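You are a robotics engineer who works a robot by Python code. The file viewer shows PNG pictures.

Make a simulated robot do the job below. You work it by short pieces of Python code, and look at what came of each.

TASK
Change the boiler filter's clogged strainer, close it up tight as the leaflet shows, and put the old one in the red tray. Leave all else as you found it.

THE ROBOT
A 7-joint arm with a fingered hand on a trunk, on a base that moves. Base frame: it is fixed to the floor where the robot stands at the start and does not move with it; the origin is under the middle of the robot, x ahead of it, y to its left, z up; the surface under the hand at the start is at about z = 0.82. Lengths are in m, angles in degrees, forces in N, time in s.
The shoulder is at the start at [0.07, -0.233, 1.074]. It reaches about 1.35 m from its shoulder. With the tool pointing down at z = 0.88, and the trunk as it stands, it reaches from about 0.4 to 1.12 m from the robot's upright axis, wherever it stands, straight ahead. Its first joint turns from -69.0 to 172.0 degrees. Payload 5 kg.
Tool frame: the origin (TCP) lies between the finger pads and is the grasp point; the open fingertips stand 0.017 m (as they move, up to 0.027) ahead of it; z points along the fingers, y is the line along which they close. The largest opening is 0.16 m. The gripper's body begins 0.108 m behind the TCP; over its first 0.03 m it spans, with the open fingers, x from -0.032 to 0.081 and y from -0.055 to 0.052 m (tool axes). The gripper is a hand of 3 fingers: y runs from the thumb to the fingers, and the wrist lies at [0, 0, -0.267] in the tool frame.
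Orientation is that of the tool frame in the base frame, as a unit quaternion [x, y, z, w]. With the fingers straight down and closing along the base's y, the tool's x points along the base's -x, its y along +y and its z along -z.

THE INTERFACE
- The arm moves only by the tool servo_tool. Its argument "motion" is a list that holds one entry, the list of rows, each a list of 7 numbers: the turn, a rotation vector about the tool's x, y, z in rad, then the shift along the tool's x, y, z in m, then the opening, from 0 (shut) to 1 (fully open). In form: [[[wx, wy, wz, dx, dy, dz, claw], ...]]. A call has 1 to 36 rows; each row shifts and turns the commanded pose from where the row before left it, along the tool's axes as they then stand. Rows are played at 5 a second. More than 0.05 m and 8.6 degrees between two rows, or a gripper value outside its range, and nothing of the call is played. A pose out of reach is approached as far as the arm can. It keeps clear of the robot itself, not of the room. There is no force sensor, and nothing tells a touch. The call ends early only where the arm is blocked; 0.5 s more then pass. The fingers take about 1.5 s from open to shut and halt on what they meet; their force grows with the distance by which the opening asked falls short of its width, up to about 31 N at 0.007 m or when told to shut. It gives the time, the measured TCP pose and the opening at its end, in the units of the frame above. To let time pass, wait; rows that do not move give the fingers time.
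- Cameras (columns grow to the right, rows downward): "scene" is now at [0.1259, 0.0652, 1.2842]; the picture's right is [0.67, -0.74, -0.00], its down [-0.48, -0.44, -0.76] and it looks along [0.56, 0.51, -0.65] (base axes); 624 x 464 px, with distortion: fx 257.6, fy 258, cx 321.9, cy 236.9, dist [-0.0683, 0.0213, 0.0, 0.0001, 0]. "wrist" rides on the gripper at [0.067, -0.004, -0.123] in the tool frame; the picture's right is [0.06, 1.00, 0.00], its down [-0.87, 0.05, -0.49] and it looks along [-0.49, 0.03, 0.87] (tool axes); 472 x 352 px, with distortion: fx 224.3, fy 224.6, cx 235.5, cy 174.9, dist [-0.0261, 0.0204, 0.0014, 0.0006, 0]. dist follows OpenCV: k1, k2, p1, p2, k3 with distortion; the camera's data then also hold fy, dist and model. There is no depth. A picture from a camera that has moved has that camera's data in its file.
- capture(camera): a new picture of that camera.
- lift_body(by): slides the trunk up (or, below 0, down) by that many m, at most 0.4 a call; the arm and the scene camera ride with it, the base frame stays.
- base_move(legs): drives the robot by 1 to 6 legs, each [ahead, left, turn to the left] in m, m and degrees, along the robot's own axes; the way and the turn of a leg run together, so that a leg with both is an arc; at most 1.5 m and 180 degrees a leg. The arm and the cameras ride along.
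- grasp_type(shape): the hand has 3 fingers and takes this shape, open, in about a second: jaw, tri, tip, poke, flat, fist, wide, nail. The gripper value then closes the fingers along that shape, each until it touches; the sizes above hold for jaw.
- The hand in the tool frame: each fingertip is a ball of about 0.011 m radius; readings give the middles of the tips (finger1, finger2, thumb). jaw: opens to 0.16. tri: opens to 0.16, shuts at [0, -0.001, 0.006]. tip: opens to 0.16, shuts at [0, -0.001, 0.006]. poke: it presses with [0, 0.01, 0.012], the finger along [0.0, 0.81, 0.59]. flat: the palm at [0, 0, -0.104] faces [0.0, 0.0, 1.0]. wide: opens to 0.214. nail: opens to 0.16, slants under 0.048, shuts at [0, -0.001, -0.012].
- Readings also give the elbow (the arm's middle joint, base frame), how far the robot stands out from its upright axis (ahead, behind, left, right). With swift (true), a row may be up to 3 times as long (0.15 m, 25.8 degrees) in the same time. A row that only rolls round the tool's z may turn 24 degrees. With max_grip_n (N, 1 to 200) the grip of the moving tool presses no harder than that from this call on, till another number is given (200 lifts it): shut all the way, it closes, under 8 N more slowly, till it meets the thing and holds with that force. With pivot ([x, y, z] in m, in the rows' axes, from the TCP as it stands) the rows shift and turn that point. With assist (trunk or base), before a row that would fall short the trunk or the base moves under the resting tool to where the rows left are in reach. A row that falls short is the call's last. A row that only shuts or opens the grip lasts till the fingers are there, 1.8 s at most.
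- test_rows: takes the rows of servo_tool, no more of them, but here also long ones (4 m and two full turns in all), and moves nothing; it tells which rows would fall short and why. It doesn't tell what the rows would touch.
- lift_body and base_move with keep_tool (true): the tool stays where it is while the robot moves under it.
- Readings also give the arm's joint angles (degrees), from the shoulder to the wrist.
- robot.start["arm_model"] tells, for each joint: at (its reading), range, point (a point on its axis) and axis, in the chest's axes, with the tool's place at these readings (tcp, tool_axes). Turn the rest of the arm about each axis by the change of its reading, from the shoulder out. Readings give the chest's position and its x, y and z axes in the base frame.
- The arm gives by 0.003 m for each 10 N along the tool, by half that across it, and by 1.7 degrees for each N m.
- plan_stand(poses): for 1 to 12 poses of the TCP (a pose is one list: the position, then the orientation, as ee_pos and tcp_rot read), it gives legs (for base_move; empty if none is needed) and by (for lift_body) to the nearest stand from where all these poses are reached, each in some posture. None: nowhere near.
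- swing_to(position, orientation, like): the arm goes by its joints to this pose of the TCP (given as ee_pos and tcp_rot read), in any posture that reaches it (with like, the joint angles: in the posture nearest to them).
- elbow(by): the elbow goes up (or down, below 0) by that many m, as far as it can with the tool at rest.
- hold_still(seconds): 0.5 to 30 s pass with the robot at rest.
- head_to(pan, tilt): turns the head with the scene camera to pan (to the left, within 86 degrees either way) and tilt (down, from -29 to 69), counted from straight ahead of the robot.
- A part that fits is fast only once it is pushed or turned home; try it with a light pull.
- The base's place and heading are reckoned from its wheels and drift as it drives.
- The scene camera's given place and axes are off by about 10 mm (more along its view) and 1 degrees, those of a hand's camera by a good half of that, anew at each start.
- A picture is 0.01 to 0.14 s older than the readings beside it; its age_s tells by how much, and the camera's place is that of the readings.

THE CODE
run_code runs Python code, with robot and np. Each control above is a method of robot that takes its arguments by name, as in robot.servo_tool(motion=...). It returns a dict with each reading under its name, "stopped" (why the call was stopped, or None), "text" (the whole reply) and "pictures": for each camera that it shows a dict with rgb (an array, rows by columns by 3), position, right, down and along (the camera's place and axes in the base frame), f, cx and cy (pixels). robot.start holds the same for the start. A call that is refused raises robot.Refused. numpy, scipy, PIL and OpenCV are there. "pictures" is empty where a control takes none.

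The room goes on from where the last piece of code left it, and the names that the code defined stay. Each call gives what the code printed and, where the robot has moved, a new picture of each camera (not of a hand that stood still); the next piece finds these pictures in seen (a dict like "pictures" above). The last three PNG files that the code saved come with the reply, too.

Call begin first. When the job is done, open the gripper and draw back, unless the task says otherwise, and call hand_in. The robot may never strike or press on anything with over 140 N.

Request:
begin()

```text
The code runs in /workdir/runs/start0.
time_s: 0.0
ee_pos: [0.5542, 0.3999, 1.0933]
tcp_rot: [0.0, 1.0, 0.0, 0.0]
finger_gap: 0.1598
shape: jaw
fingertips: [[0.0154, 0.0898, 0.0072], [-0.0151, 0.0901, 0.0062], [-0.0002, -0.0926, 0.0048]]
joint angles: [133.9, -17.3, -94.0, 75.2, -83.7, 44.8, 93.6]
elbow: [0.4483, -0.0305, 1.4375]
trunk travel left (down, up): [-0.464, 0.476]
robot x, y, heading: [0.002, -0.0012, 0.0]
stands out: [0.61, 0.28, 0.501, 0.319]
chest position: [0.0029, 0.0008, 1.0732]
chest axes: [[1.0, 0.0, -0.0037], [0.0, 1.0, -0.0004], [0.0037, 0.0004, 1.0]]
head pan, tilt: [42.3, 40.5]
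at 0 s; pictures: scene, wrist
```

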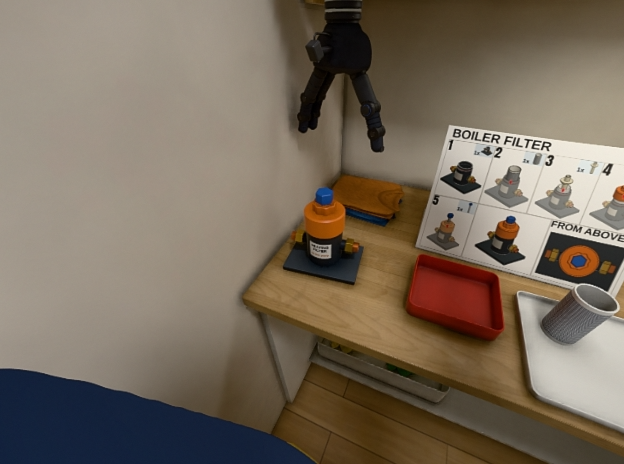

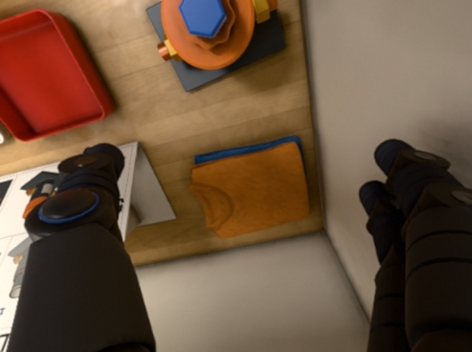

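```python
from PIL import Image
import cv2
print(robot.start.keys())
print(robot.start['arm_model'])
def save(img,name,s=2,box=None):
    if box is not None:
        img=img[box[1]:box[3],box[0]:box[2]]
    im=Image.fromarray(img.astype(np.uint8)); im=im.resize((int(im.width*s),int(im.height*s)),Image.LANCZOS); im.save(name)
p0=robot.start['pictures']
print({k:v for k,v in p0['scene'].items() if k!='rgb'})
print({k:v for k,v in p0['wrist'].items() if k!='rgb'})
save(p0['scene']['rgb'],'a.png',4,(250,150,420,310))
r=robot.head_to(pan=5,tilt=30)
print(r['text'])
r=robot.capture(camera='scene')
p1=r['pictures']['scene']
save(p1['rgb'],'b.png',2.5)
```

```text
dict_keys(['stopped', 'text', 'time_s', 'ee_pos', 'tcp_rot', 'finger_gap', 'shape', 'fingertips', 'joint angles', 'elbow', 'trunk travel left (down, up)', 'robot x, y, heading', 'stands out', 'chest position', 'chest axes', 'head pan, tilt', 'pictures', 'arm_model'])
{'at': [133.92, -17.27, -94.01, 75.24, -83.68, 44.75, 93.56], 'range': [[-66.0, 170.0], [-23.0, 147.0], [-147.0, 147.0], [2.0, 144.0], [-84.0, 84.0], [-115.0, 115.0], [-172.0, 172.0]], 'point': [[0.066, -0.1457, 0.0007], [0.066, -0.2336, 0.0007], [0.1814, -0.1836, 0.1127], [0.4447, -0.0311, 0.3645], [0.4781, 0.3934, 0.3581], [0.5447, 0.3975, 0.2916], [0.545, 0.3975, 0.2366]], 'axis': [[0.0, -1.0, -0.0004], [0.6963, 0.0003, -0.7177], [0.6854, 0.2967, 0.665], [-0.7095, 0.0664, 0.7015], [0.7045, 0.0442, 0.7083], [-0.0622, 0.9981, -0.0004], [0.006, -0.0001, -1.0]], 'slides': [False, False, False, False, False, False, False], 'tcp': [0.5463, 0.3975, 0.0248], 'tool_axes': [[-1.0, -0.0001, -0.006], [-0.0001, 1.0, -0.0001], [0.006, -0.0001, -1.0]]}
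{'position': array([0.1259, 0.0652, 1.2842]), 'right': array([ 0.6731, -0.7396, -0.0022]), 'down': array([-0.4832, -0.4374, -0.7584]), 'along': array([ 0.5599,  0.5116, -0.6517]), 'f': 257.6, 'cx': 321.9, 'cy': 236.9, 'fy': 258.0, 'dist': array([-0.0683,  0.0213,  0.    ,  0.0001,  0.    ]), 'model': 'radial', 'age_s': 0.024}
{'position': array([0.4882, 0.3945, 1.2158]), 'right': array([-6.300e-02,  9.981e-01, -6.000e-04]), 'down': array([0.8703, 0.0552, 0.4893]), 'along': array([ 0.4884,  0.0303, -0.8721]), 'f': 224.3, 'cx': 235.5, 'cy': 174.9, 'fy': 224.6, 'dist': array([-0.0261,  0.0204,  0.0014,  0.0006,  0.    ]), 'model': 'radial', 'age_s': 0.042}
time_s: 1.4
ee_pos: [0.5546, 0.3997, 1.0931]
tcp_rot: [0.0, 1.0, -0.001, 0.0]
finger_gap: 0.1598
shape: jaw
fingertips: [[0.0154, 0.0898, 0.0072], [-0.0151, 0.0901, 0.0062], [-0.0002, -0.0926, 0.0048]]
joint angles: [133.9, -17.3, -94.1, 75.2, -83.7, 44.8, 93.5]
elbow: [0.4483, -0.0305, 1.4375]
trunk travel left (down, up): [-0.464, 0.476]
robot x, y, heading: [0.002, -0.0012, 0.0]
stands out: [0.611, 0.28, 0.5, 0.319]
chest position: [0.0029, 0.0008, 1.0732]
chest axes: [[1.0, 0.0, -0.0038], [0.0, 1.0, -0.0003], [0.0038, 0.0003, 1.0]]
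head pan, tilt: [5.1, 30.0]
at 1 s; pictures: scene, wrist, a.png, b.png
```

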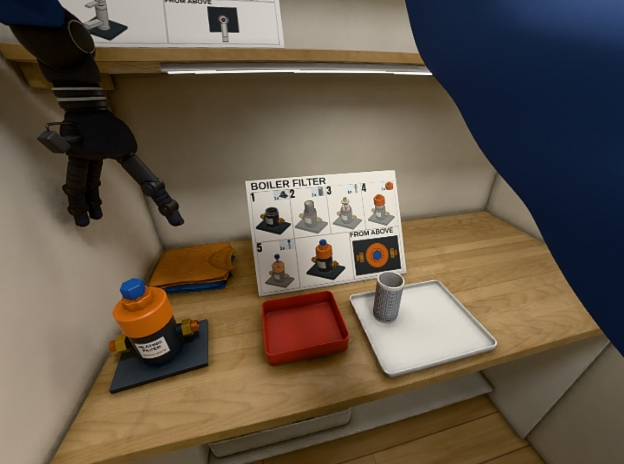

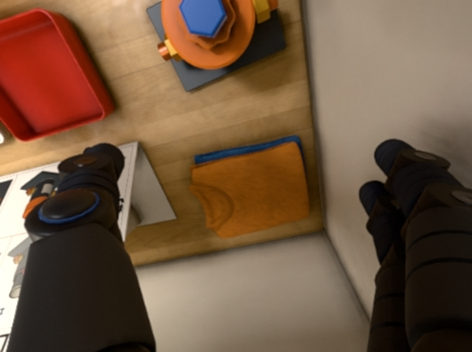

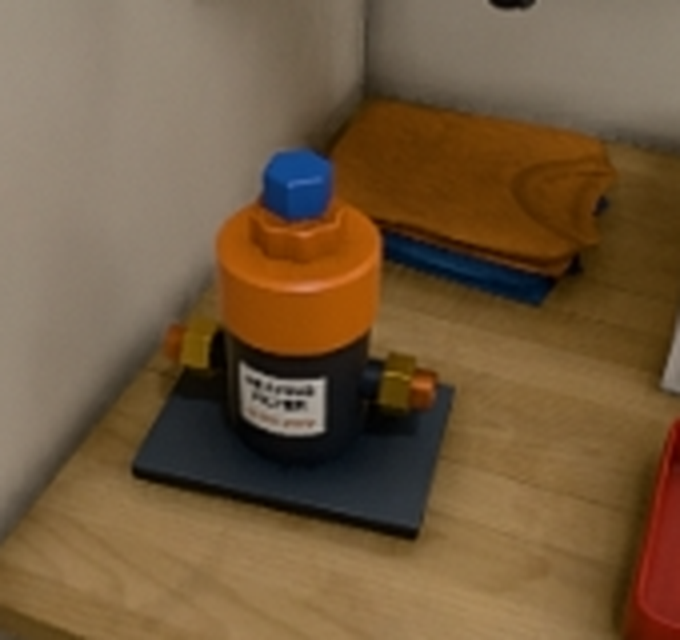

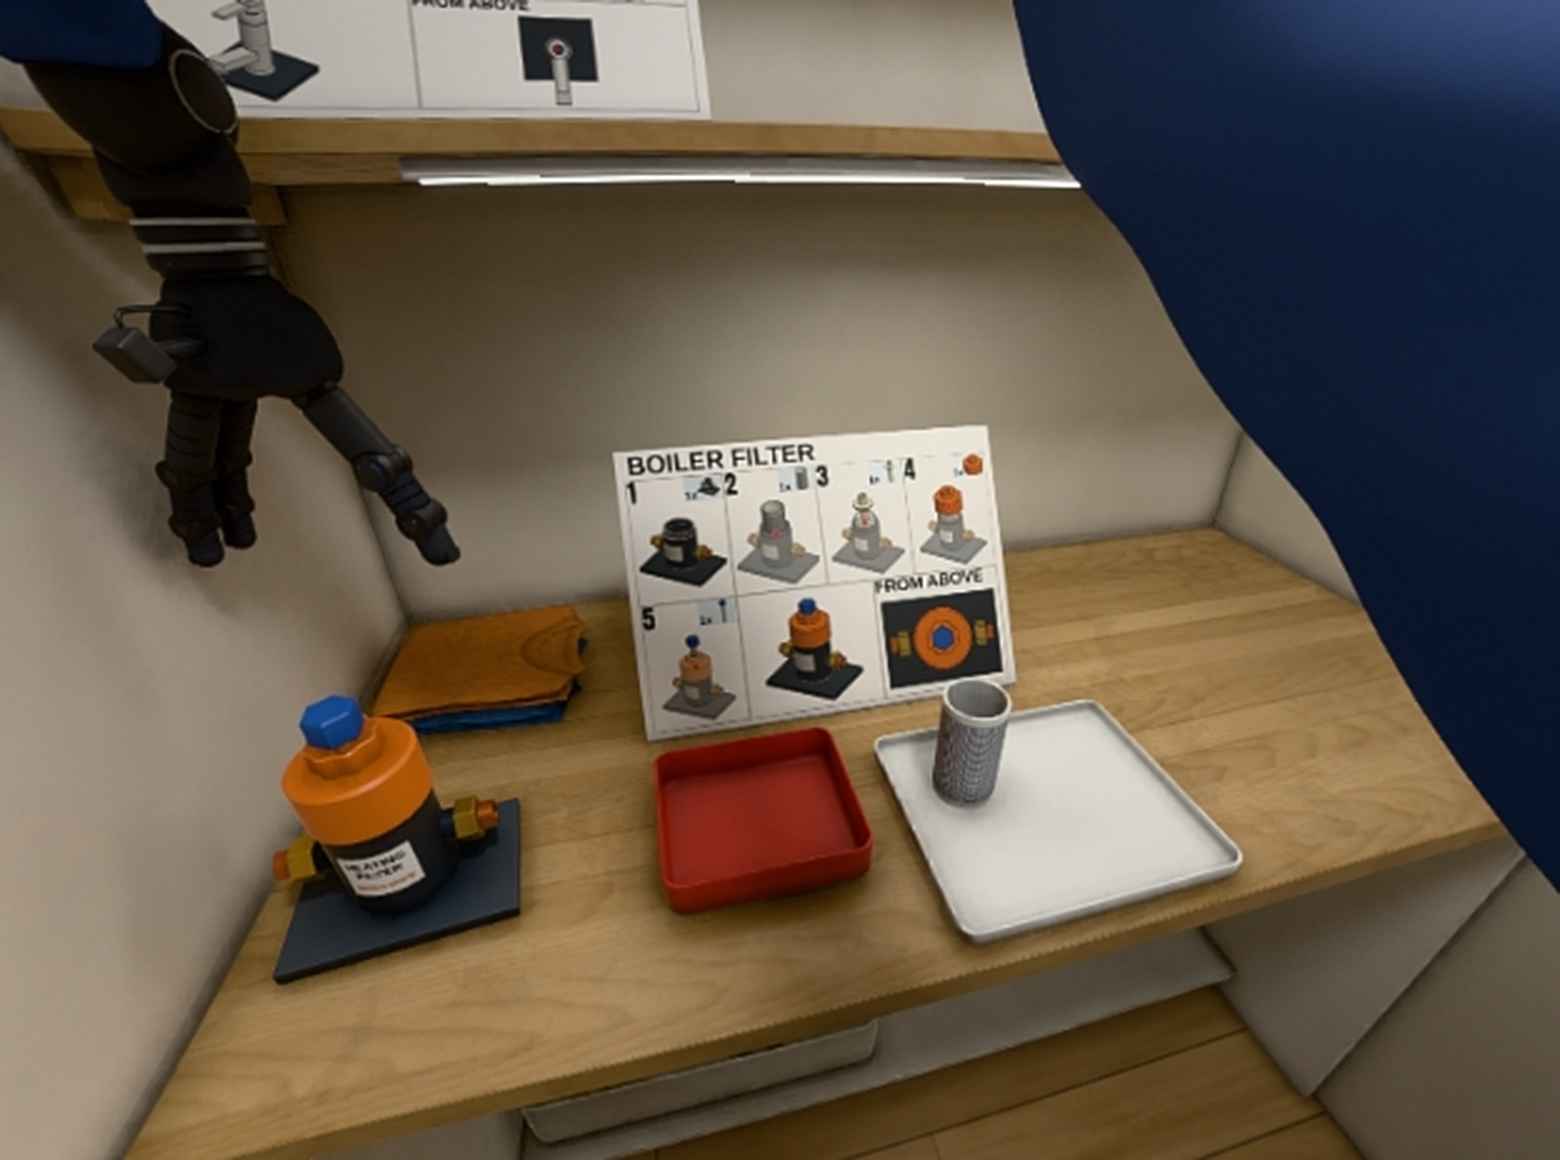

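```python
from scipy.spatial.transform import Rotation as Rot
np.set_printoptions(precision=4,suppress=True)
def K(p): return np.array([[p['f'],0,p['cx']],[0,p.get('fy',p['f']),p['cy']],[0,0,1.]])
def Rc(p):
    M=np.stack([p['right'],p['down'],p['along']],1); u,s,vt=np.linalg.svd(M); return u@vt
def ray(p,u,v):
    n=cv2.undistortPoints(np.array([[[u,v]]],float),K(p),np.array(p['dist'],float))[0,0]
    d=Rc(p)@np.array([n[0],n[1],1]); return np.array(p['position']),d/np.linalg.norm(d)
def onz(p,u,v,z):
    o,d=ray(p,u,v); return o+d*(z-o[2])/d[2]
def proj(p,X):
    X=np.atleast_2d(np.array(X,float)); c=(X-p['position'])@Rc(p)
    uv,_=cv2.projectPoints(c,np.zeros(3),np.zeros(3),K(p),np.array(p['dist'],float)); return uv[:,0]
def tri(obs):
    A=np.zeros((3,3));b=np.zeros(3)
    for p,u,v in obs:
        o,d=ray(p,u,v);M=np.eye(3)-np.outer(d,d);A+=M;b+=M@o
    X=np.linalg.solve(A,b); return X,[proj(p,X)[0]-(u,v) for p,u,v in obs]
s0=p0['scene'];w0=p0['wrist']
print('knob top',tri([(s0,324.5,192),(w0,202,15),(p1,132.5,286)]))
for n,(u,v) in dict(plateFL=(111,391),plateFR=(208,365),plateBR=(207,322),leafL=(259,296),leafR=(406,273),redFL=(270,364),redFR=(347,349),whiteFL=(389,376),whiteFR=(496,346),whiteBL=(350,298),whiteBR=(436,282),strain=(385,314),edge1=(60,455),edge2=(600,334),corner=(164,248),corner2=(487,210)).items():
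    print(n,onz(p1,u,v,0.82))
print(tri([(s0,449,125),(p1,245,181)]))
print(tri([(s0,416,247),(p1,259,296)]))
save(p1['rgb'],'a.png',7,(240,165,415,300))
```

```text
knob top (array([0.4648, 0.3688, 1.0105]), [array([-0.5622,  1.157 ]), array([ 1.6314, -2.8019]), array([ 1.6038, -2.103 ])])
plateFL [0.3744 0.4278 0.82  ]
plateFR [0.4466 0.2684 0.82  ]
plateBR [0.5542 0.3223 0.82  ]
leafL [0.6548 0.2232 0.82  ]
leafR [ 0.7903 -0.1894  0.82  ]
redFL [0.4625 0.1427 0.82  ]
redFR [ 0.5124 -0.0131  0.82  ]
whiteFL [ 0.4573 -0.0956  0.82  ]
whiteFR [ 0.5422 -0.3413  0.82  ]
whiteBL [ 0.6694 -0.0199  0.82  ]
whiteBR [ 0.7545 -0.2692  0.82  ]
strain [ 0.6199 -0.1063  0.82  ]
edge1 [0.2788 0.4282 0.82  ]
edge2 [ 0.5922 -0.6045  0.82  ]
corner [0.8563 0.6335 0.82  ]
corner2 [ 1.3008 -0.6653  0.82  ]
(array([0.7331, 0.2452, 1.112 ]), [array([0.0373, 0.4755]), array([-0.1962, -0.3826])])
(array([0.5918, 0.1961, 0.8812]), [array([-0.0006, -0.0085]), array([0.0037, 0.0075])])
at 1 s; pictures: a.png
```

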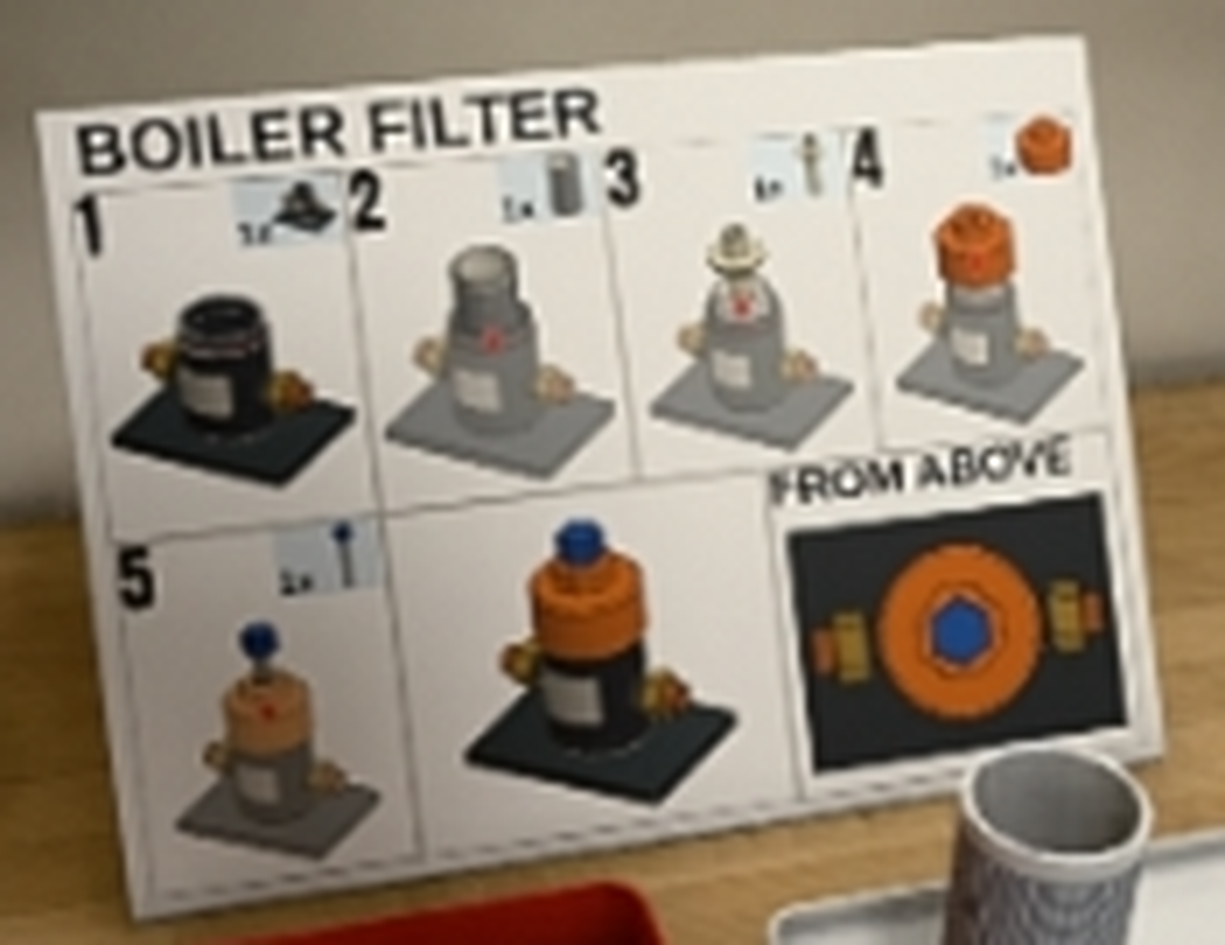

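```python
S={'r':robot.start,'claw':1.0}
def upd(r):
    if 'ee_pos' in r: S['r']=r
    return r
upd(robot.hold_still(seconds=0.5))
def pose():
    r=S['r']; return np.array(r['ee_pos'],float),Rot.from_quat(r['tcp_rot'])
R0=Rot.from_quat([0,1,0,0])
def down(yaw=0,pitch=0,roll=0):
    # yaw about base z; pitch>0 tilts fingers to the (yawed) front
    return Rot.from_euler('z',yaw,degrees=True)*Rot.from_euler('y',-pitch,degrees=True)*Rot.from_euler('x',roll,degrees=True)*R0
def rows_to(p,R,p1,R1,claw,step=0.03,astep=7):
    p1=np.array(p1,float)
    rv=(R.inv()*R1).as_rotvec(); n=int(max(1,np.ceil(np.linalg.norm(p1-p)/step),np.ceil(np.degrees(np.linalg.norm(rv))/astep)))
    rows=[];Rk=R
    for i in range(n):
        d=Rk.inv().apply((p1-p)/n); rows.append([*map(float,rv/n),*map(float,d),float(claw)]); Rk=Rk*Rot.from_rotvec(rv/n)
    return rows
def brief(r):
    p,R=np.array(r['ee_pos']),Rot.from_quat(r['tcp_rot'])
    e=(R*R0.inv()).as_euler('ZYX',degrees=True)
    print('t',r['time_s'],'pos',p,'ypr',e.round(1),'gap',r['finger_gap'],'J',r['joint angles'],'elb',r['elbow'],'stop',r['stopped'])
def play(rows,**kw):
    for i in range(0,len(rows),36):
        r=upd(robot.servo_tool(motion=[rows[i:i+36]],**kw))
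        if r['stopped']: print('STOPPED',r['stopped']); break
    S['claw']=rows[-1][6]
    return r
def go(p1,R1=None,claw=None,step=0.03,astep=7,quiet=False,**kw):
    p,R=pose()
    if R1 is None:R1=R
    if claw is None: claw=S['claw']
    r=play(rows_to(p,R,p1,R1,claw,step,astep),**kw)
    if not quiet: brief(r)
    return r
def test(p1,R1):
    p,R=pose(); print(robot.test_rows(motion=[rows_to(p,R,p1,R1,S['claw'],0.05,8.5)[:36]])['text'])
def cap(c): return robot.capture(camera=c)['pictures'][c]
camoff=np.array([0.067,-0.004,-0.123])
Rl=down(18,35)
along=Rl.apply([-0.49,0.03,0.87])
C=np.array([0.76,0.03,0.96])-0.26*along
T=C-Rl.apply(camoff); print(C,T,along)
test(T,Rl)
r=robot.head_to(pan=35,tilt=0); a=cap('scene'); save(a['rgb'],'a.png',1.5)
r=robot.head_to(pan=80,tilt=50); b=cap('scene'); save(b['rgb'],'b.png',1.5)
r=robot.head_to(pan=20,tilt=35)
```

```text
[ 0.5398 -0.0498  1.0722] [ 0.6578 -0.0072  1.0099] [ 0.8471  0.3068 -0.4316]
every row is in reach
fingertips at the last pose, as now bent (base frame): [[0.621, 0.074, 0.997], [0.644, 0.082, 1.014], [0.688, -0.096, 1.007]]
at 7 s; pictures: scene, wrist, a.png, b.png
```

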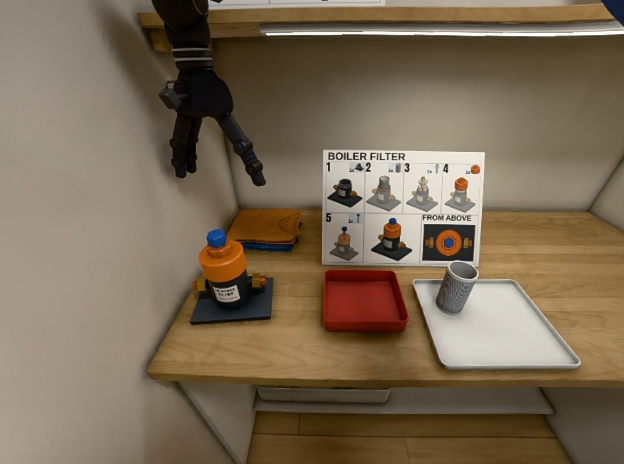

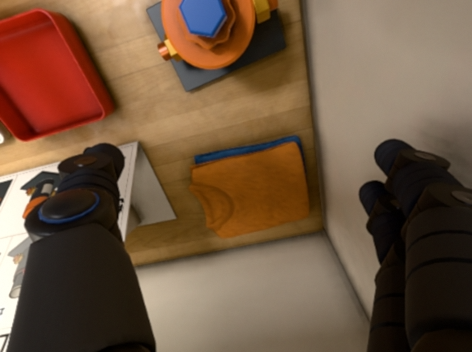

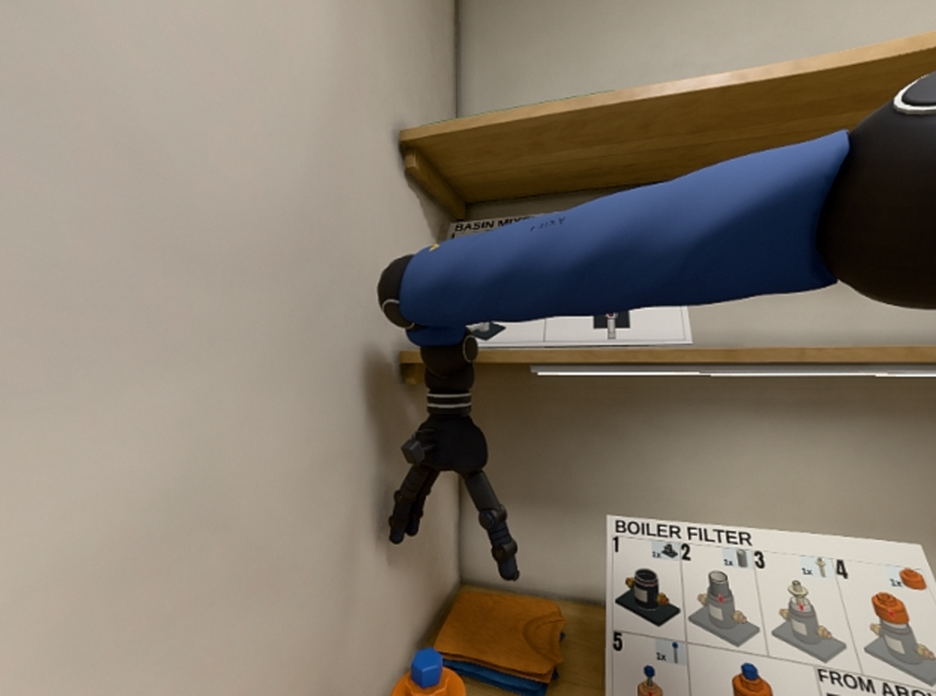

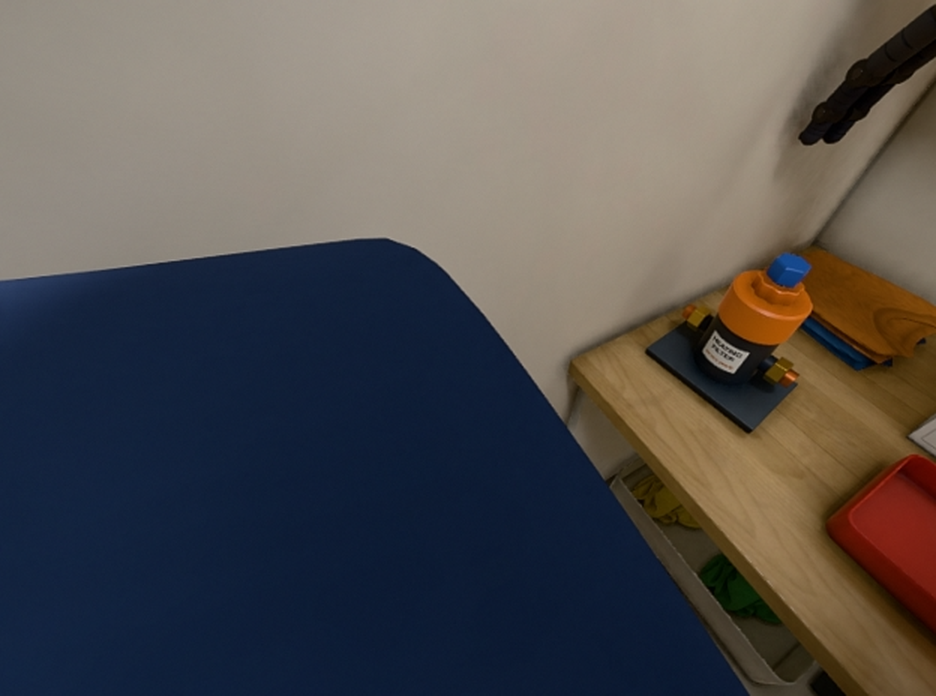

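```python
s20=seen['scene']
go([0.54,0.15,1.10],down(18,15))
r=go([0.61,-0.015,1.04],Rl)
w=r['pictures']['wrist']
save(w['rgb'][::-1,::-1],'a.png',3)
```

```text
t 9.4 pos [0.5382 0.1464 1.1034] ypr [ 18.1 -14.9   0.3] gap 0.1599 J [143.1, 12.1, -97.4, 117.3, -66.7, 32.3, 93.7] elb [0.4073, -0.3133, 1.5185] stop None
t 11.9 pos [ 0.6103 -0.014   1.0393] ypr [ 18.5 -34.8  -0.5] gap 0.1599 J [140.8, 29.7, -105.6, 136.5, -65.1, 2.5, 90.7] elb [0.3976, -0.4797, 1.4591] stop None
Traceback (most recent call last):
  File "code4", line 5, in <module>
    w=r['pictures']['wrist']
      ~~~~~~~~~~~~~^^^^^^^^^
KeyError: 'wrist'
at 12 s; pictures: scene, wrist
```

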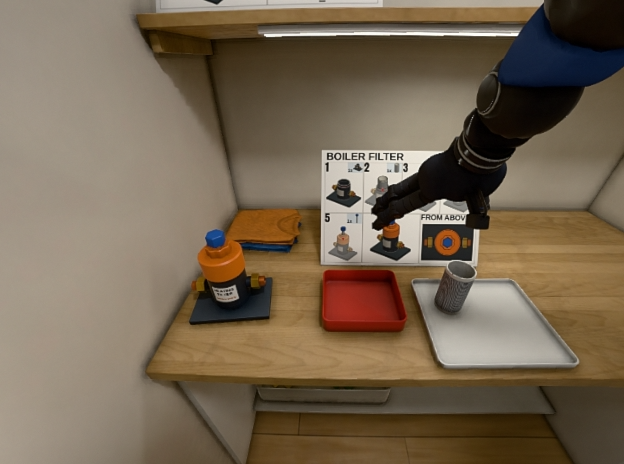

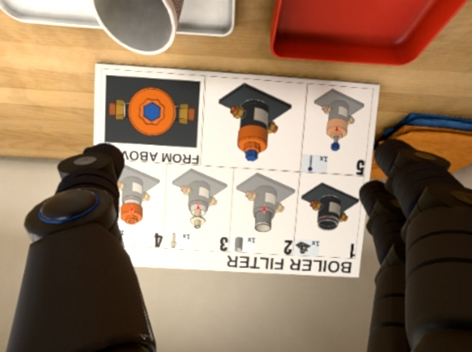

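```python
wl1=seen['wrist']
save(wl1['rgb'][::-1,::-1],'a.png',4.5,(80,65,390,300))
r=go([0.655,-0.04,1.06],Rl)
wl2=cap('wrist')
save(wl2['rgb'][::-1,::-1],'b.png',3.5)
```

```text
t 12.9 pos [ 0.6563 -0.0399  1.0596] ypr [ 17.5 -35.3   0.4] gap 0.1599 J [140.1, 33.5, -107.1, 131.7, -65.1, 3.4, 82.9] elb [0.3917, -0.5128, 1.4397] stop None
at 13 s; pictures: scene, wrist, a.png, b.png
```

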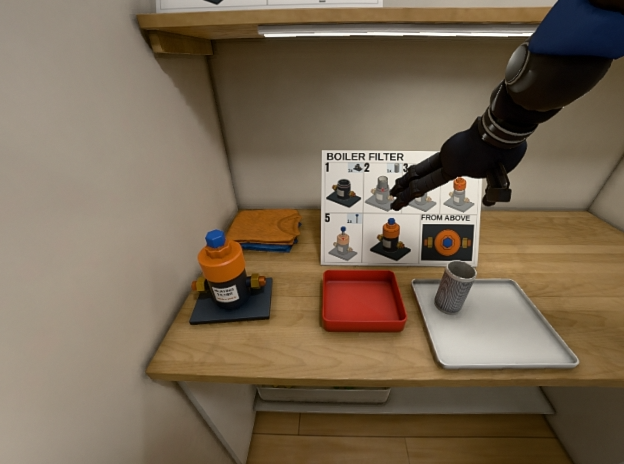

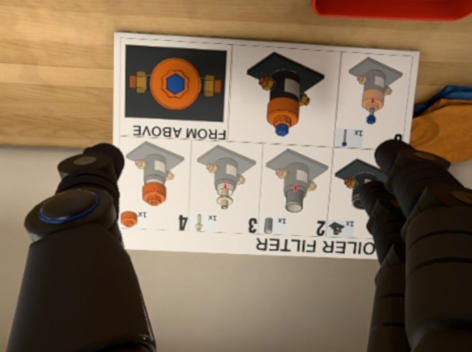

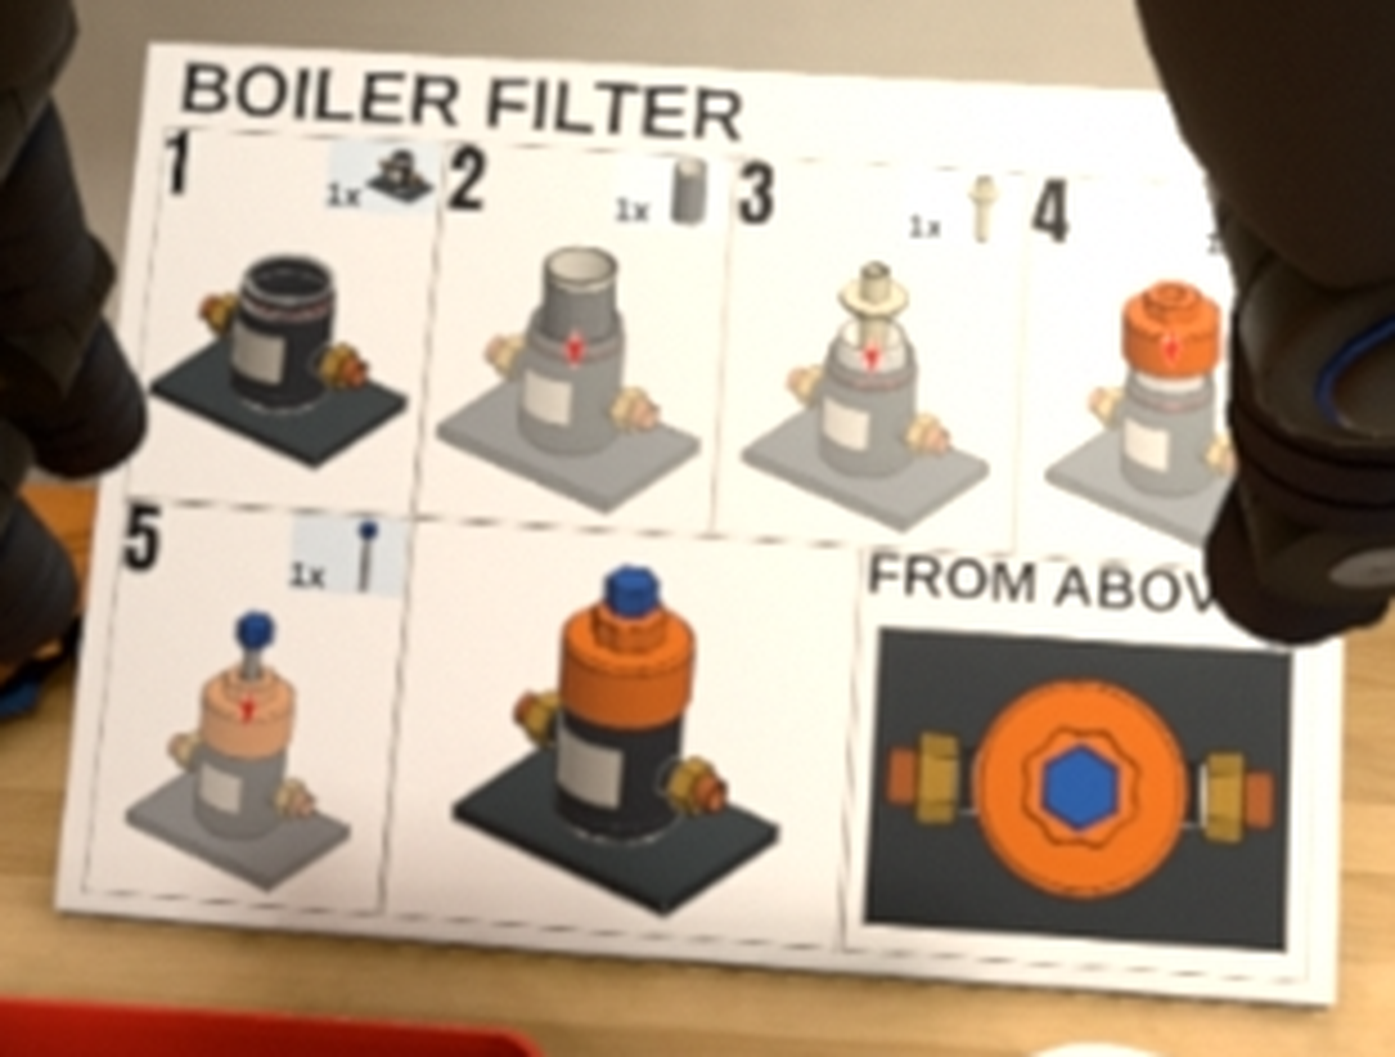

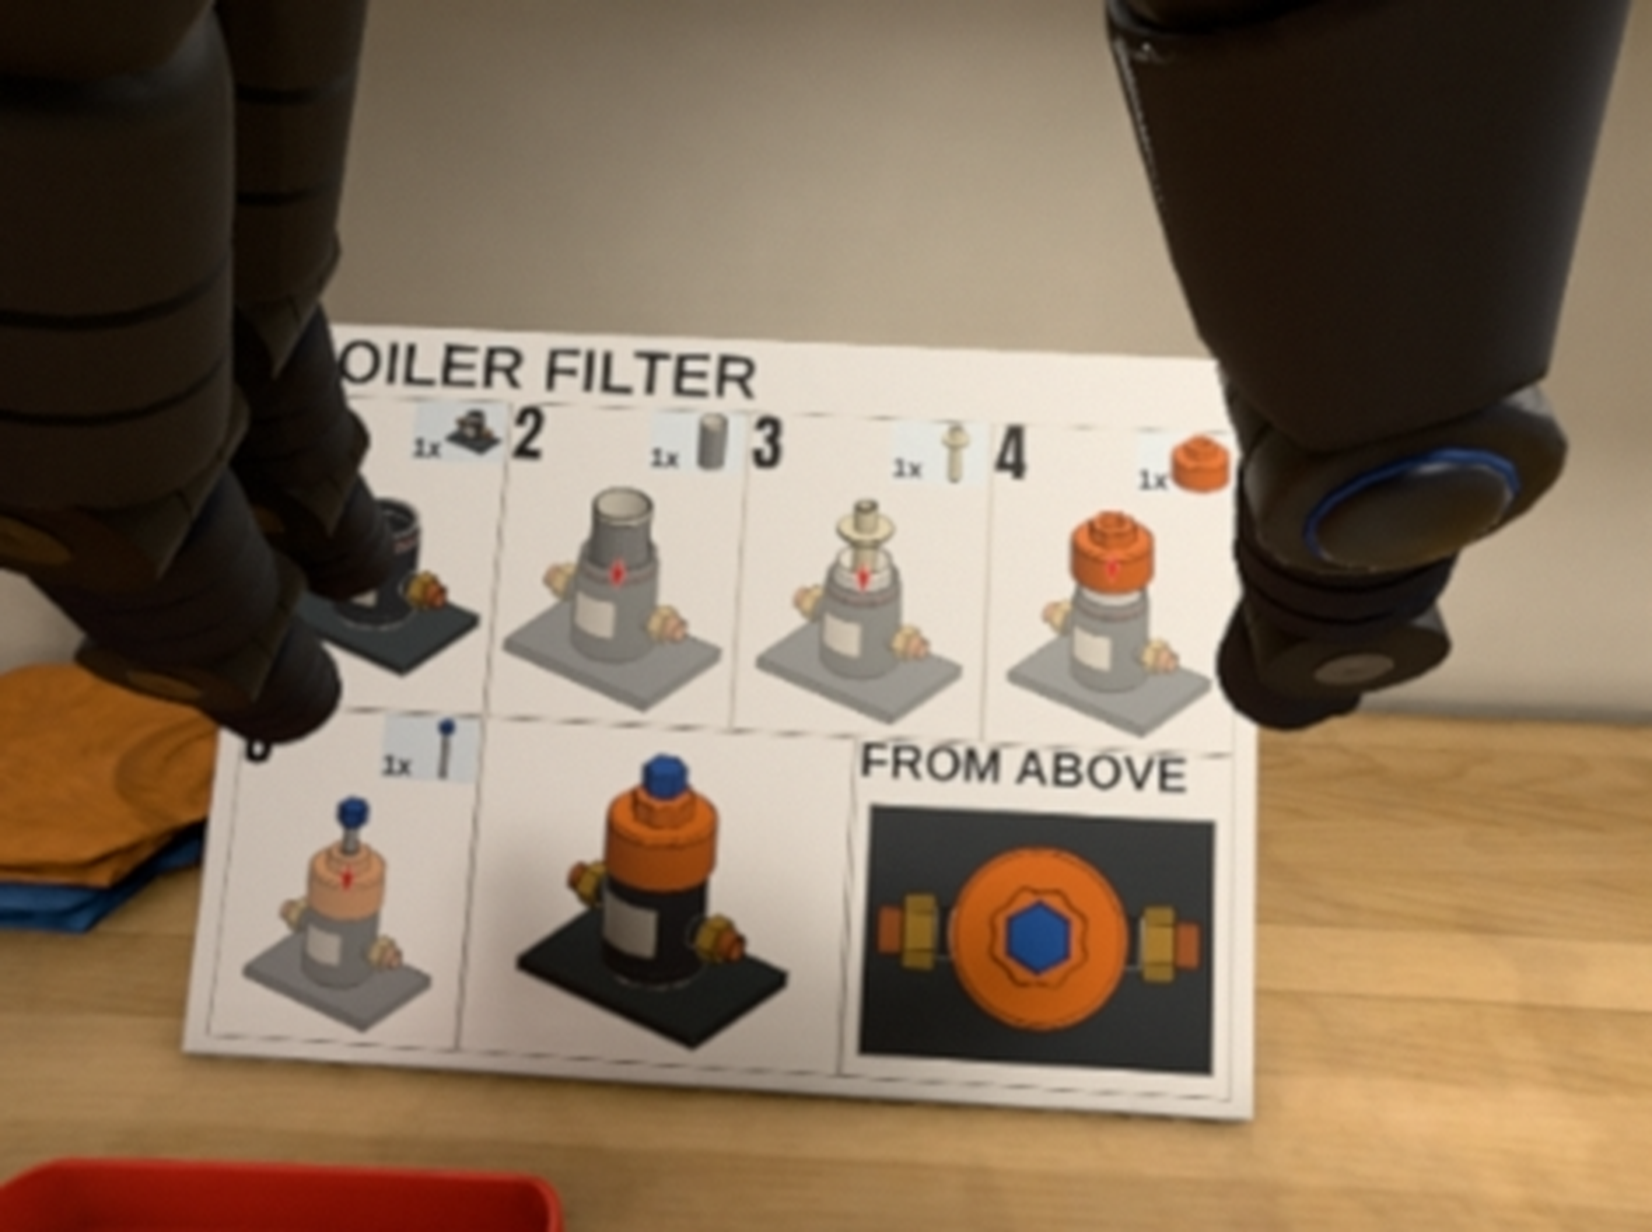

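```python
A=onz(w0,301,0,0.82);B=onz(w0,325,231,0.82);print(A,B,np.degrees(np.arctan2(*(B-A)[[1,0]])))
print(onz(s20,147,371,0.82),onz(s20,236,208,0.82),onz(s20,624,384,0.82),onz(s20,590,210,0.82))
print(onz(w0,136,268,0.82))
F=np.array([0.465,0.369,0.82]);d=(B-A)/np.linalg.norm(B-A);print('wall dist',np.cross(d,F-A))
upd(robot.hold_still(seconds=0.5));brief(S['r'])
am=robot.start['arm_model']
def fk(q):
    T=np.eye(4);pts=[]
    for i in range(7):
        ax=np.array(am['axis'][i]);ax=ax/np.linalg.norm(ax);pt=np.array(am['point'][i])
        pts.append((T@np.r_[pt,1])[:3])
        M=np.eye(4);M[:3,:3]=Rot.from_rotvec(ax*np.radians(q[i]-am['at'][i])).as_matrix();M[:3,3]=pt-M[:3,:3]@pt
        T=T@M
    return (T@np.r_[am['tcp'],1])[:3],Rot.from_matrix(T[:3,:3]@np.array(am['tool_axes']).T),np.array(pts)
print(fk(S['r']['joint angles'])[0]+S['r']['chest position'])
from scipy.optimize import least_squares
rng=np.array(am['range'])
def ik(p,R,chest,q0,w=0.002):
    def f(q):
        a,b,_=fk(q); m=(q-rng.mean(1))/(rng[:,1]-rng[:,0])*2
        return np.r_[(a+chest-p)*10,(b*R.inv()).as_rotvec()*3,w*m**3]
    s=least_squares(f,np.clip(q0,rng[:,0]+1,rng[:,1]-1),bounds=(rng[:,0],rng[:,1]))
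    return s.x,np.linalg.norm(s.fun[:6]),fk(s.x)[2]+chest
for dz in (0,0.1,0.2,0.3):
  for z in (0.93,1.0,1.17):
    q,e,pts=ik(np.array([0.465,0.369,z]),down(18),np.array([0,0,1.073+dz]),am['at'])
    print(dz,z,q.round(0),round(e,4),pts[3],pts[4])
```

```text
[0.4203 0.4829 0.82  ] [0.8477 0.6287 0.82  ] 18.83934289263853
[0.2574 0.4256 0.82  ] [0.8501 0.6424 0.82  ] [ 0.5334 -0.4084  0.82  ] [ 1.3211 -0.6741  0.82  ]
[1.0091 0.162  0.82  ]
wall dist [ 0.      0.     -0.1222]
t 13.4 pos [ 0.6562 -0.0404  1.0594] ypr [ 17.6 -35.2   0.2] gap 0.1599 J [140.2, 33.5, -107.1, 131.7, -65.1, 3.3, 83.0] elb [0.3917, -0.5128, 1.4397] stop None
[ 0.6519 -0.0394  1.0653]
0 0.93 [ 132.  -15. -101.  100.  -59.   36.  103.] 0.0 [ 0.4651 -0.0533  1.4272] [0.4172 0.3407 1.2729]
0 1.0 [ 138.  -14. -100.   97.  -59.   43.  101.] 0.0 [ 0.4287 -0.0657  1.4699] [0.4087 0.3379 1.3356]
0 1.17 [ 152.  -13. -102.   87.  -60.   62.   92.] 0.0 [ 0.322  -0.0752  1.5493] [0.3872 0.3401 1.4814]
0.1 0.93 [ 123.  -17. -104.  101.  -60.   26.  103.] 0.0 [ 0.5118 -0.0336  1.453 ] [0.4292 0.3472 1.2812]
0.1 1.0 [ 129.  -16. -102.  100.  -59.   33.  103.] 0.0 [ 0.4798 -0.0474  1.5067] [0.4208 0.3424 1.3456]
0.1 1.17 [ 144.  -13. -100.   94.  -59.   50.   98.] 0.0 [ 0.3887 -0.0743  1.6064] [0.3999 0.3371 1.497 ]
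0.2 0.93 [ 112.  -19. -107.  100.  -63.   17.  102.] 0.0 [ 0.55   -0.0171  1.4625] [0.4414 0.3554 1.287 ]
0.2 1.0 [ 120.  -18. -104.  101.  -61.   23.  103.] 0.0 [ 0.5244 -0.028   1.5275] [0.4329 0.3496 1.3532]
0.2 1.17 [ 136.  -14. -100.   98.  -59.   40.  102.] 0.0 [ 0.4447 -0.0607  1.6524] [0.4123 0.3389 1.5089]
0.3 0.93 [ 101.  -20. -110.   97.  -66.    7.   99.] 0.0 [ 0.5747 -0.0084  1.4589] [0.4542 0.3635 1.2902]
0.3 1.0 [ 109.  -19. -107.   99.  -64.   14.  101.] 0.0 [ 0.5591 -0.0136  1.5325] [0.4452 0.3579 1.3582]
0.3 1.17 [ 127.  -16. -102.  101.  -60.   30.  103.] 0.0 [ 0.4939 -0.0414  1.6847] [0.4244 0.3443 1.5182]
at 13 s; pictures: scene, wrist
```

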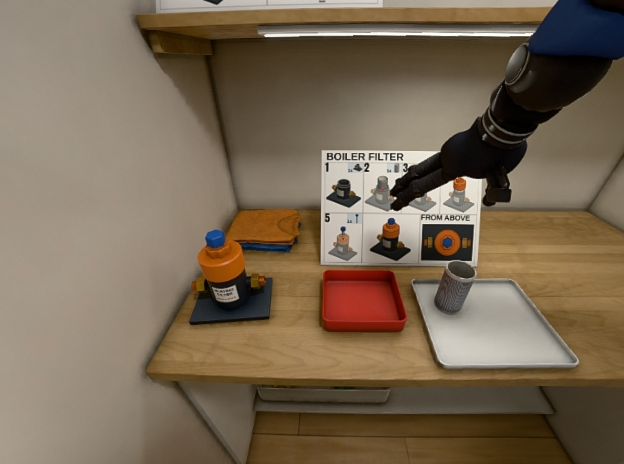

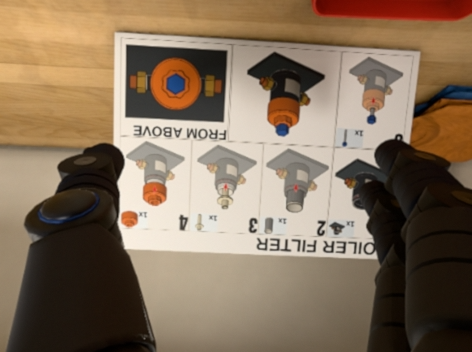

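```python
S['cmd']=pose()
def go(p1=None,R1=None,claw=None,step=0.03,astep=7,quiet=False,**kw):
    p,R=S['cmd']
    if p1 is None:p1=p
    if R1 is None:R1=R
    if claw is None: claw=S['claw']
    r=play(rows_to(p,R,p1,R1,claw,step,astep),**kw)
    if r['stopped']: S['cmd']=pose(); print(r['text'])
    else: S['cmd']=(np.array(p1,float),R1)
    if not quiet:
        brief(r); pm,Rm=pose(); print('   err mm',((pm-p1)*1000).round(1),'deg',np.degrees((Rm*R1.inv()).as_rotvec()).round(2))
    return r
def shot(name=None):
    r=robot.capture(camera='wrist'); p=r['pictures']['wrist']; 
    upd(r); p['tcp']=pose(); 
    if name: W[name]=p
    return p
W={}
go([0.54,0.05,1.10],down(19,10),0.65)
go([0.465,0.30,1.09],down(19))
robot.head_to(pan=35,tilt=35)
go([0.465,0.365,1.06],down(19))
robot.hold_still(seconds=0.5)
a=shot('a');save(a['rgb'],'a.png',3)
print(a['tcp'][0],a['position'])
```

```text
t 15.0 pos [0.5375 0.0492 1.102 ] ypr [ 19.  -10.   -0.3] gap 0.1019 J [143.4, 20.9, -99.8, 121.4, -69.2, 37.1, 86.2] elb [0.3987, -0.3984, 1.504] stop None
   err mm [-2.5 -0.8  2. ] deg [-0.26 -0.04 -0.08]
t 17.2 pos [0.4647 0.3017 1.0918] ypr [19.1  0.2 -0.2] gap 0.103 J [141.4, -5.5, -94.6, 100.2, -67.5, 48.0, 94.5] elb [0.4206, -0.1422, 1.5098] stop None
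   err mm [-0.3  1.7  1.8] deg [-0.24  0.08  0.11]
t 19.5 pos [0.4633 0.3669 1.0618] ypr [19.   0.2 -0.1] gap 0.103 J [139.8, -12.4, -95.5, 94.1, -66.3, 46.7, 95.4] elb [0.4209, -0.0755, 1.4873] stop None
   err mm [-1.7  1.9  1.8] deg [-0.15  0.21  0.  ]
[0.4633 0.3669 1.0618] [0.4021 0.3417 1.1847]
at 20 s; pictures: scene, wrist, a.png
```

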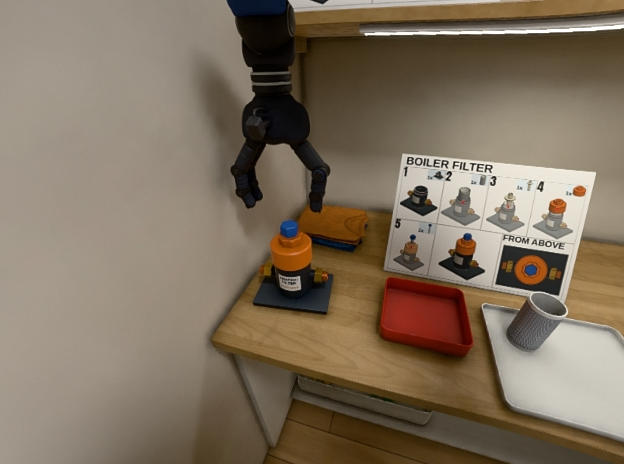

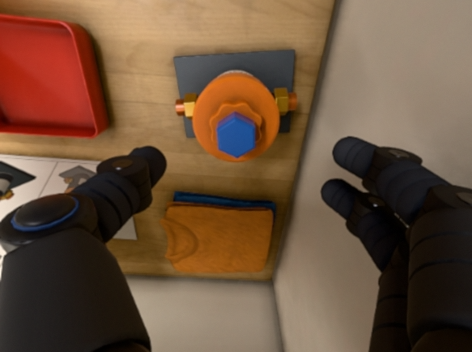

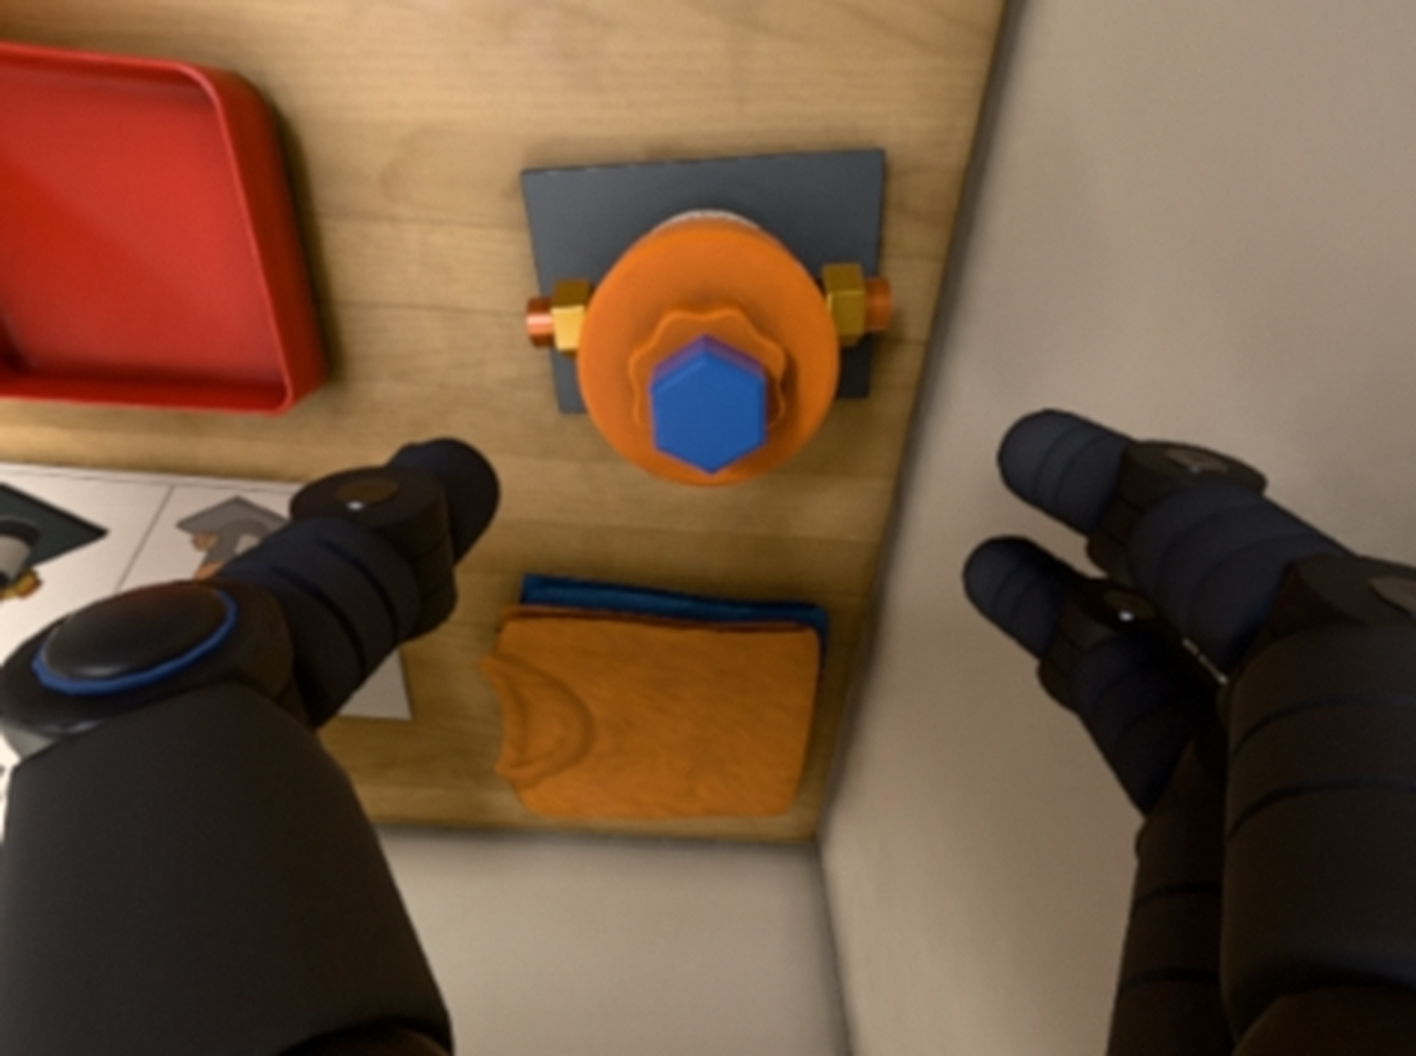

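```python
sc0=seen['scene']
for n,yaw in (('b',79),('c',139),('d',199)):
    go([0.465,0.365,1.06],down(yaw),astep=8)
    robot.hold_still(seconds=0.5); shot(n)
go([0.465,0.365,1.06],down(109),astep=8)
go([0.485,0.29,1.05],down(109,10)); robot.hold_still(seconds=0.5); shot('e')
go([0.465,0.30,1.07],down(19),astep=8)
go([0.43,0.35,1.04],down(19,10)); robot.hold_still(seconds=0.5); shot('f')
def grid(imgs,name,s=1,cols=2):
    h,w=imgs[0].shape[:2];rows=(len(imgs)+cols-1)//cols
    G=np.zeros((rows*h,cols*w,3),np.uint8)
    for i,m in enumerate(imgs): G[i//cols*h:i//cols*h+h,i%cols*w:i%cols*w+w]=m
    save(G,name,s)
grid([W[k]['rgb'] for k in 'abcdef'],'a.png',1.5)
```

```text
t 21.9 pos [0.4642 0.3653 1.0614] ypr [79.1  0.2  0.1] gap 0.103 J [146.8, -12.7, -102.6, 96.0, -52.6, 51.4, 41.2] elb [0.3717, -0.0746, 1.522] stop None
   err mm [-0.8  0.3  1.4] deg [-0.23  0.1   0.13]
t 24.3 pos [0.4641 0.3667 1.0607] ypr [139.1   0.    0.1] gap 0.103 J [152.5, -13.6, -108.6, 97.3, -39.6, 54.1, -12.6] elb [0.3288, -0.0678, 1.5441] stop None
   err mm [-0.9  1.7  0.7] deg [-0.11  0.04  0.14]
t 26.9 pos [0.4644 0.3667 1.0606] ypr [-161.     0.    -0.1] gap 0.103 J [152.5, -13.5, -108.8, 97.5, -39.1, 54.0, -72.0] elb [0.3288, -0.0678, 1.5441] stop None
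   err mm [-0.6  1.7  0.6] deg [0.11 0.02 0.  ]
t 30.1 pos [0.4648 0.3651 1.0606] ypr [108.7  -0.3   0.2] gap 0.103 J [141.2, -12.1, -97.0, 95.0, -63.0, 47.6, 7.3] elb [0.4137, -0.0806, 1.4945] stop None
   err mm [-0.2  0.1  0.6] deg [ 0.2   0.28 -0.29]
t 31.2 pos [0.4821 0.2905 1.0514] ypr [109.1 -10.   -0.2] gap 0.103 J [134.1, 1.5, -94.6, 107.2, -58.5, 39.3, 10.1] elb [0.4774, -0.2086, 1.4626] stop None
   err mm [-2.9  0.5  1.4] deg [ 0.07 -0.18  0.03]
t 34.5 pos [0.4639 0.302  1.0695] ypr [19.1  0.2  0. ] gap 0.103 J [137.5, -5.6, -92.3, 101.5, -70.1, 44.4, 95.1] elb [0.4447, -0.1416, 1.4809] stop None
   err mm [-1.1  2.  -0.5] deg [-0.04  0.23  0.11]
t 35.6 pos [0.4297 0.3522 1.0385] ypr [ 19.  -10.   -0.2] gap 0.103 J [138.6, -10.5, -89.4, 105.5, -67.7, 32.8, 105.4] elb [0.4302, -0.0935, 1.4856] stop None
   err mm [-0.3  2.2 -1.5] deg [-0.15 -0.03 -0.07]
at 36 s; pictures: scene, wrist, a.png
```

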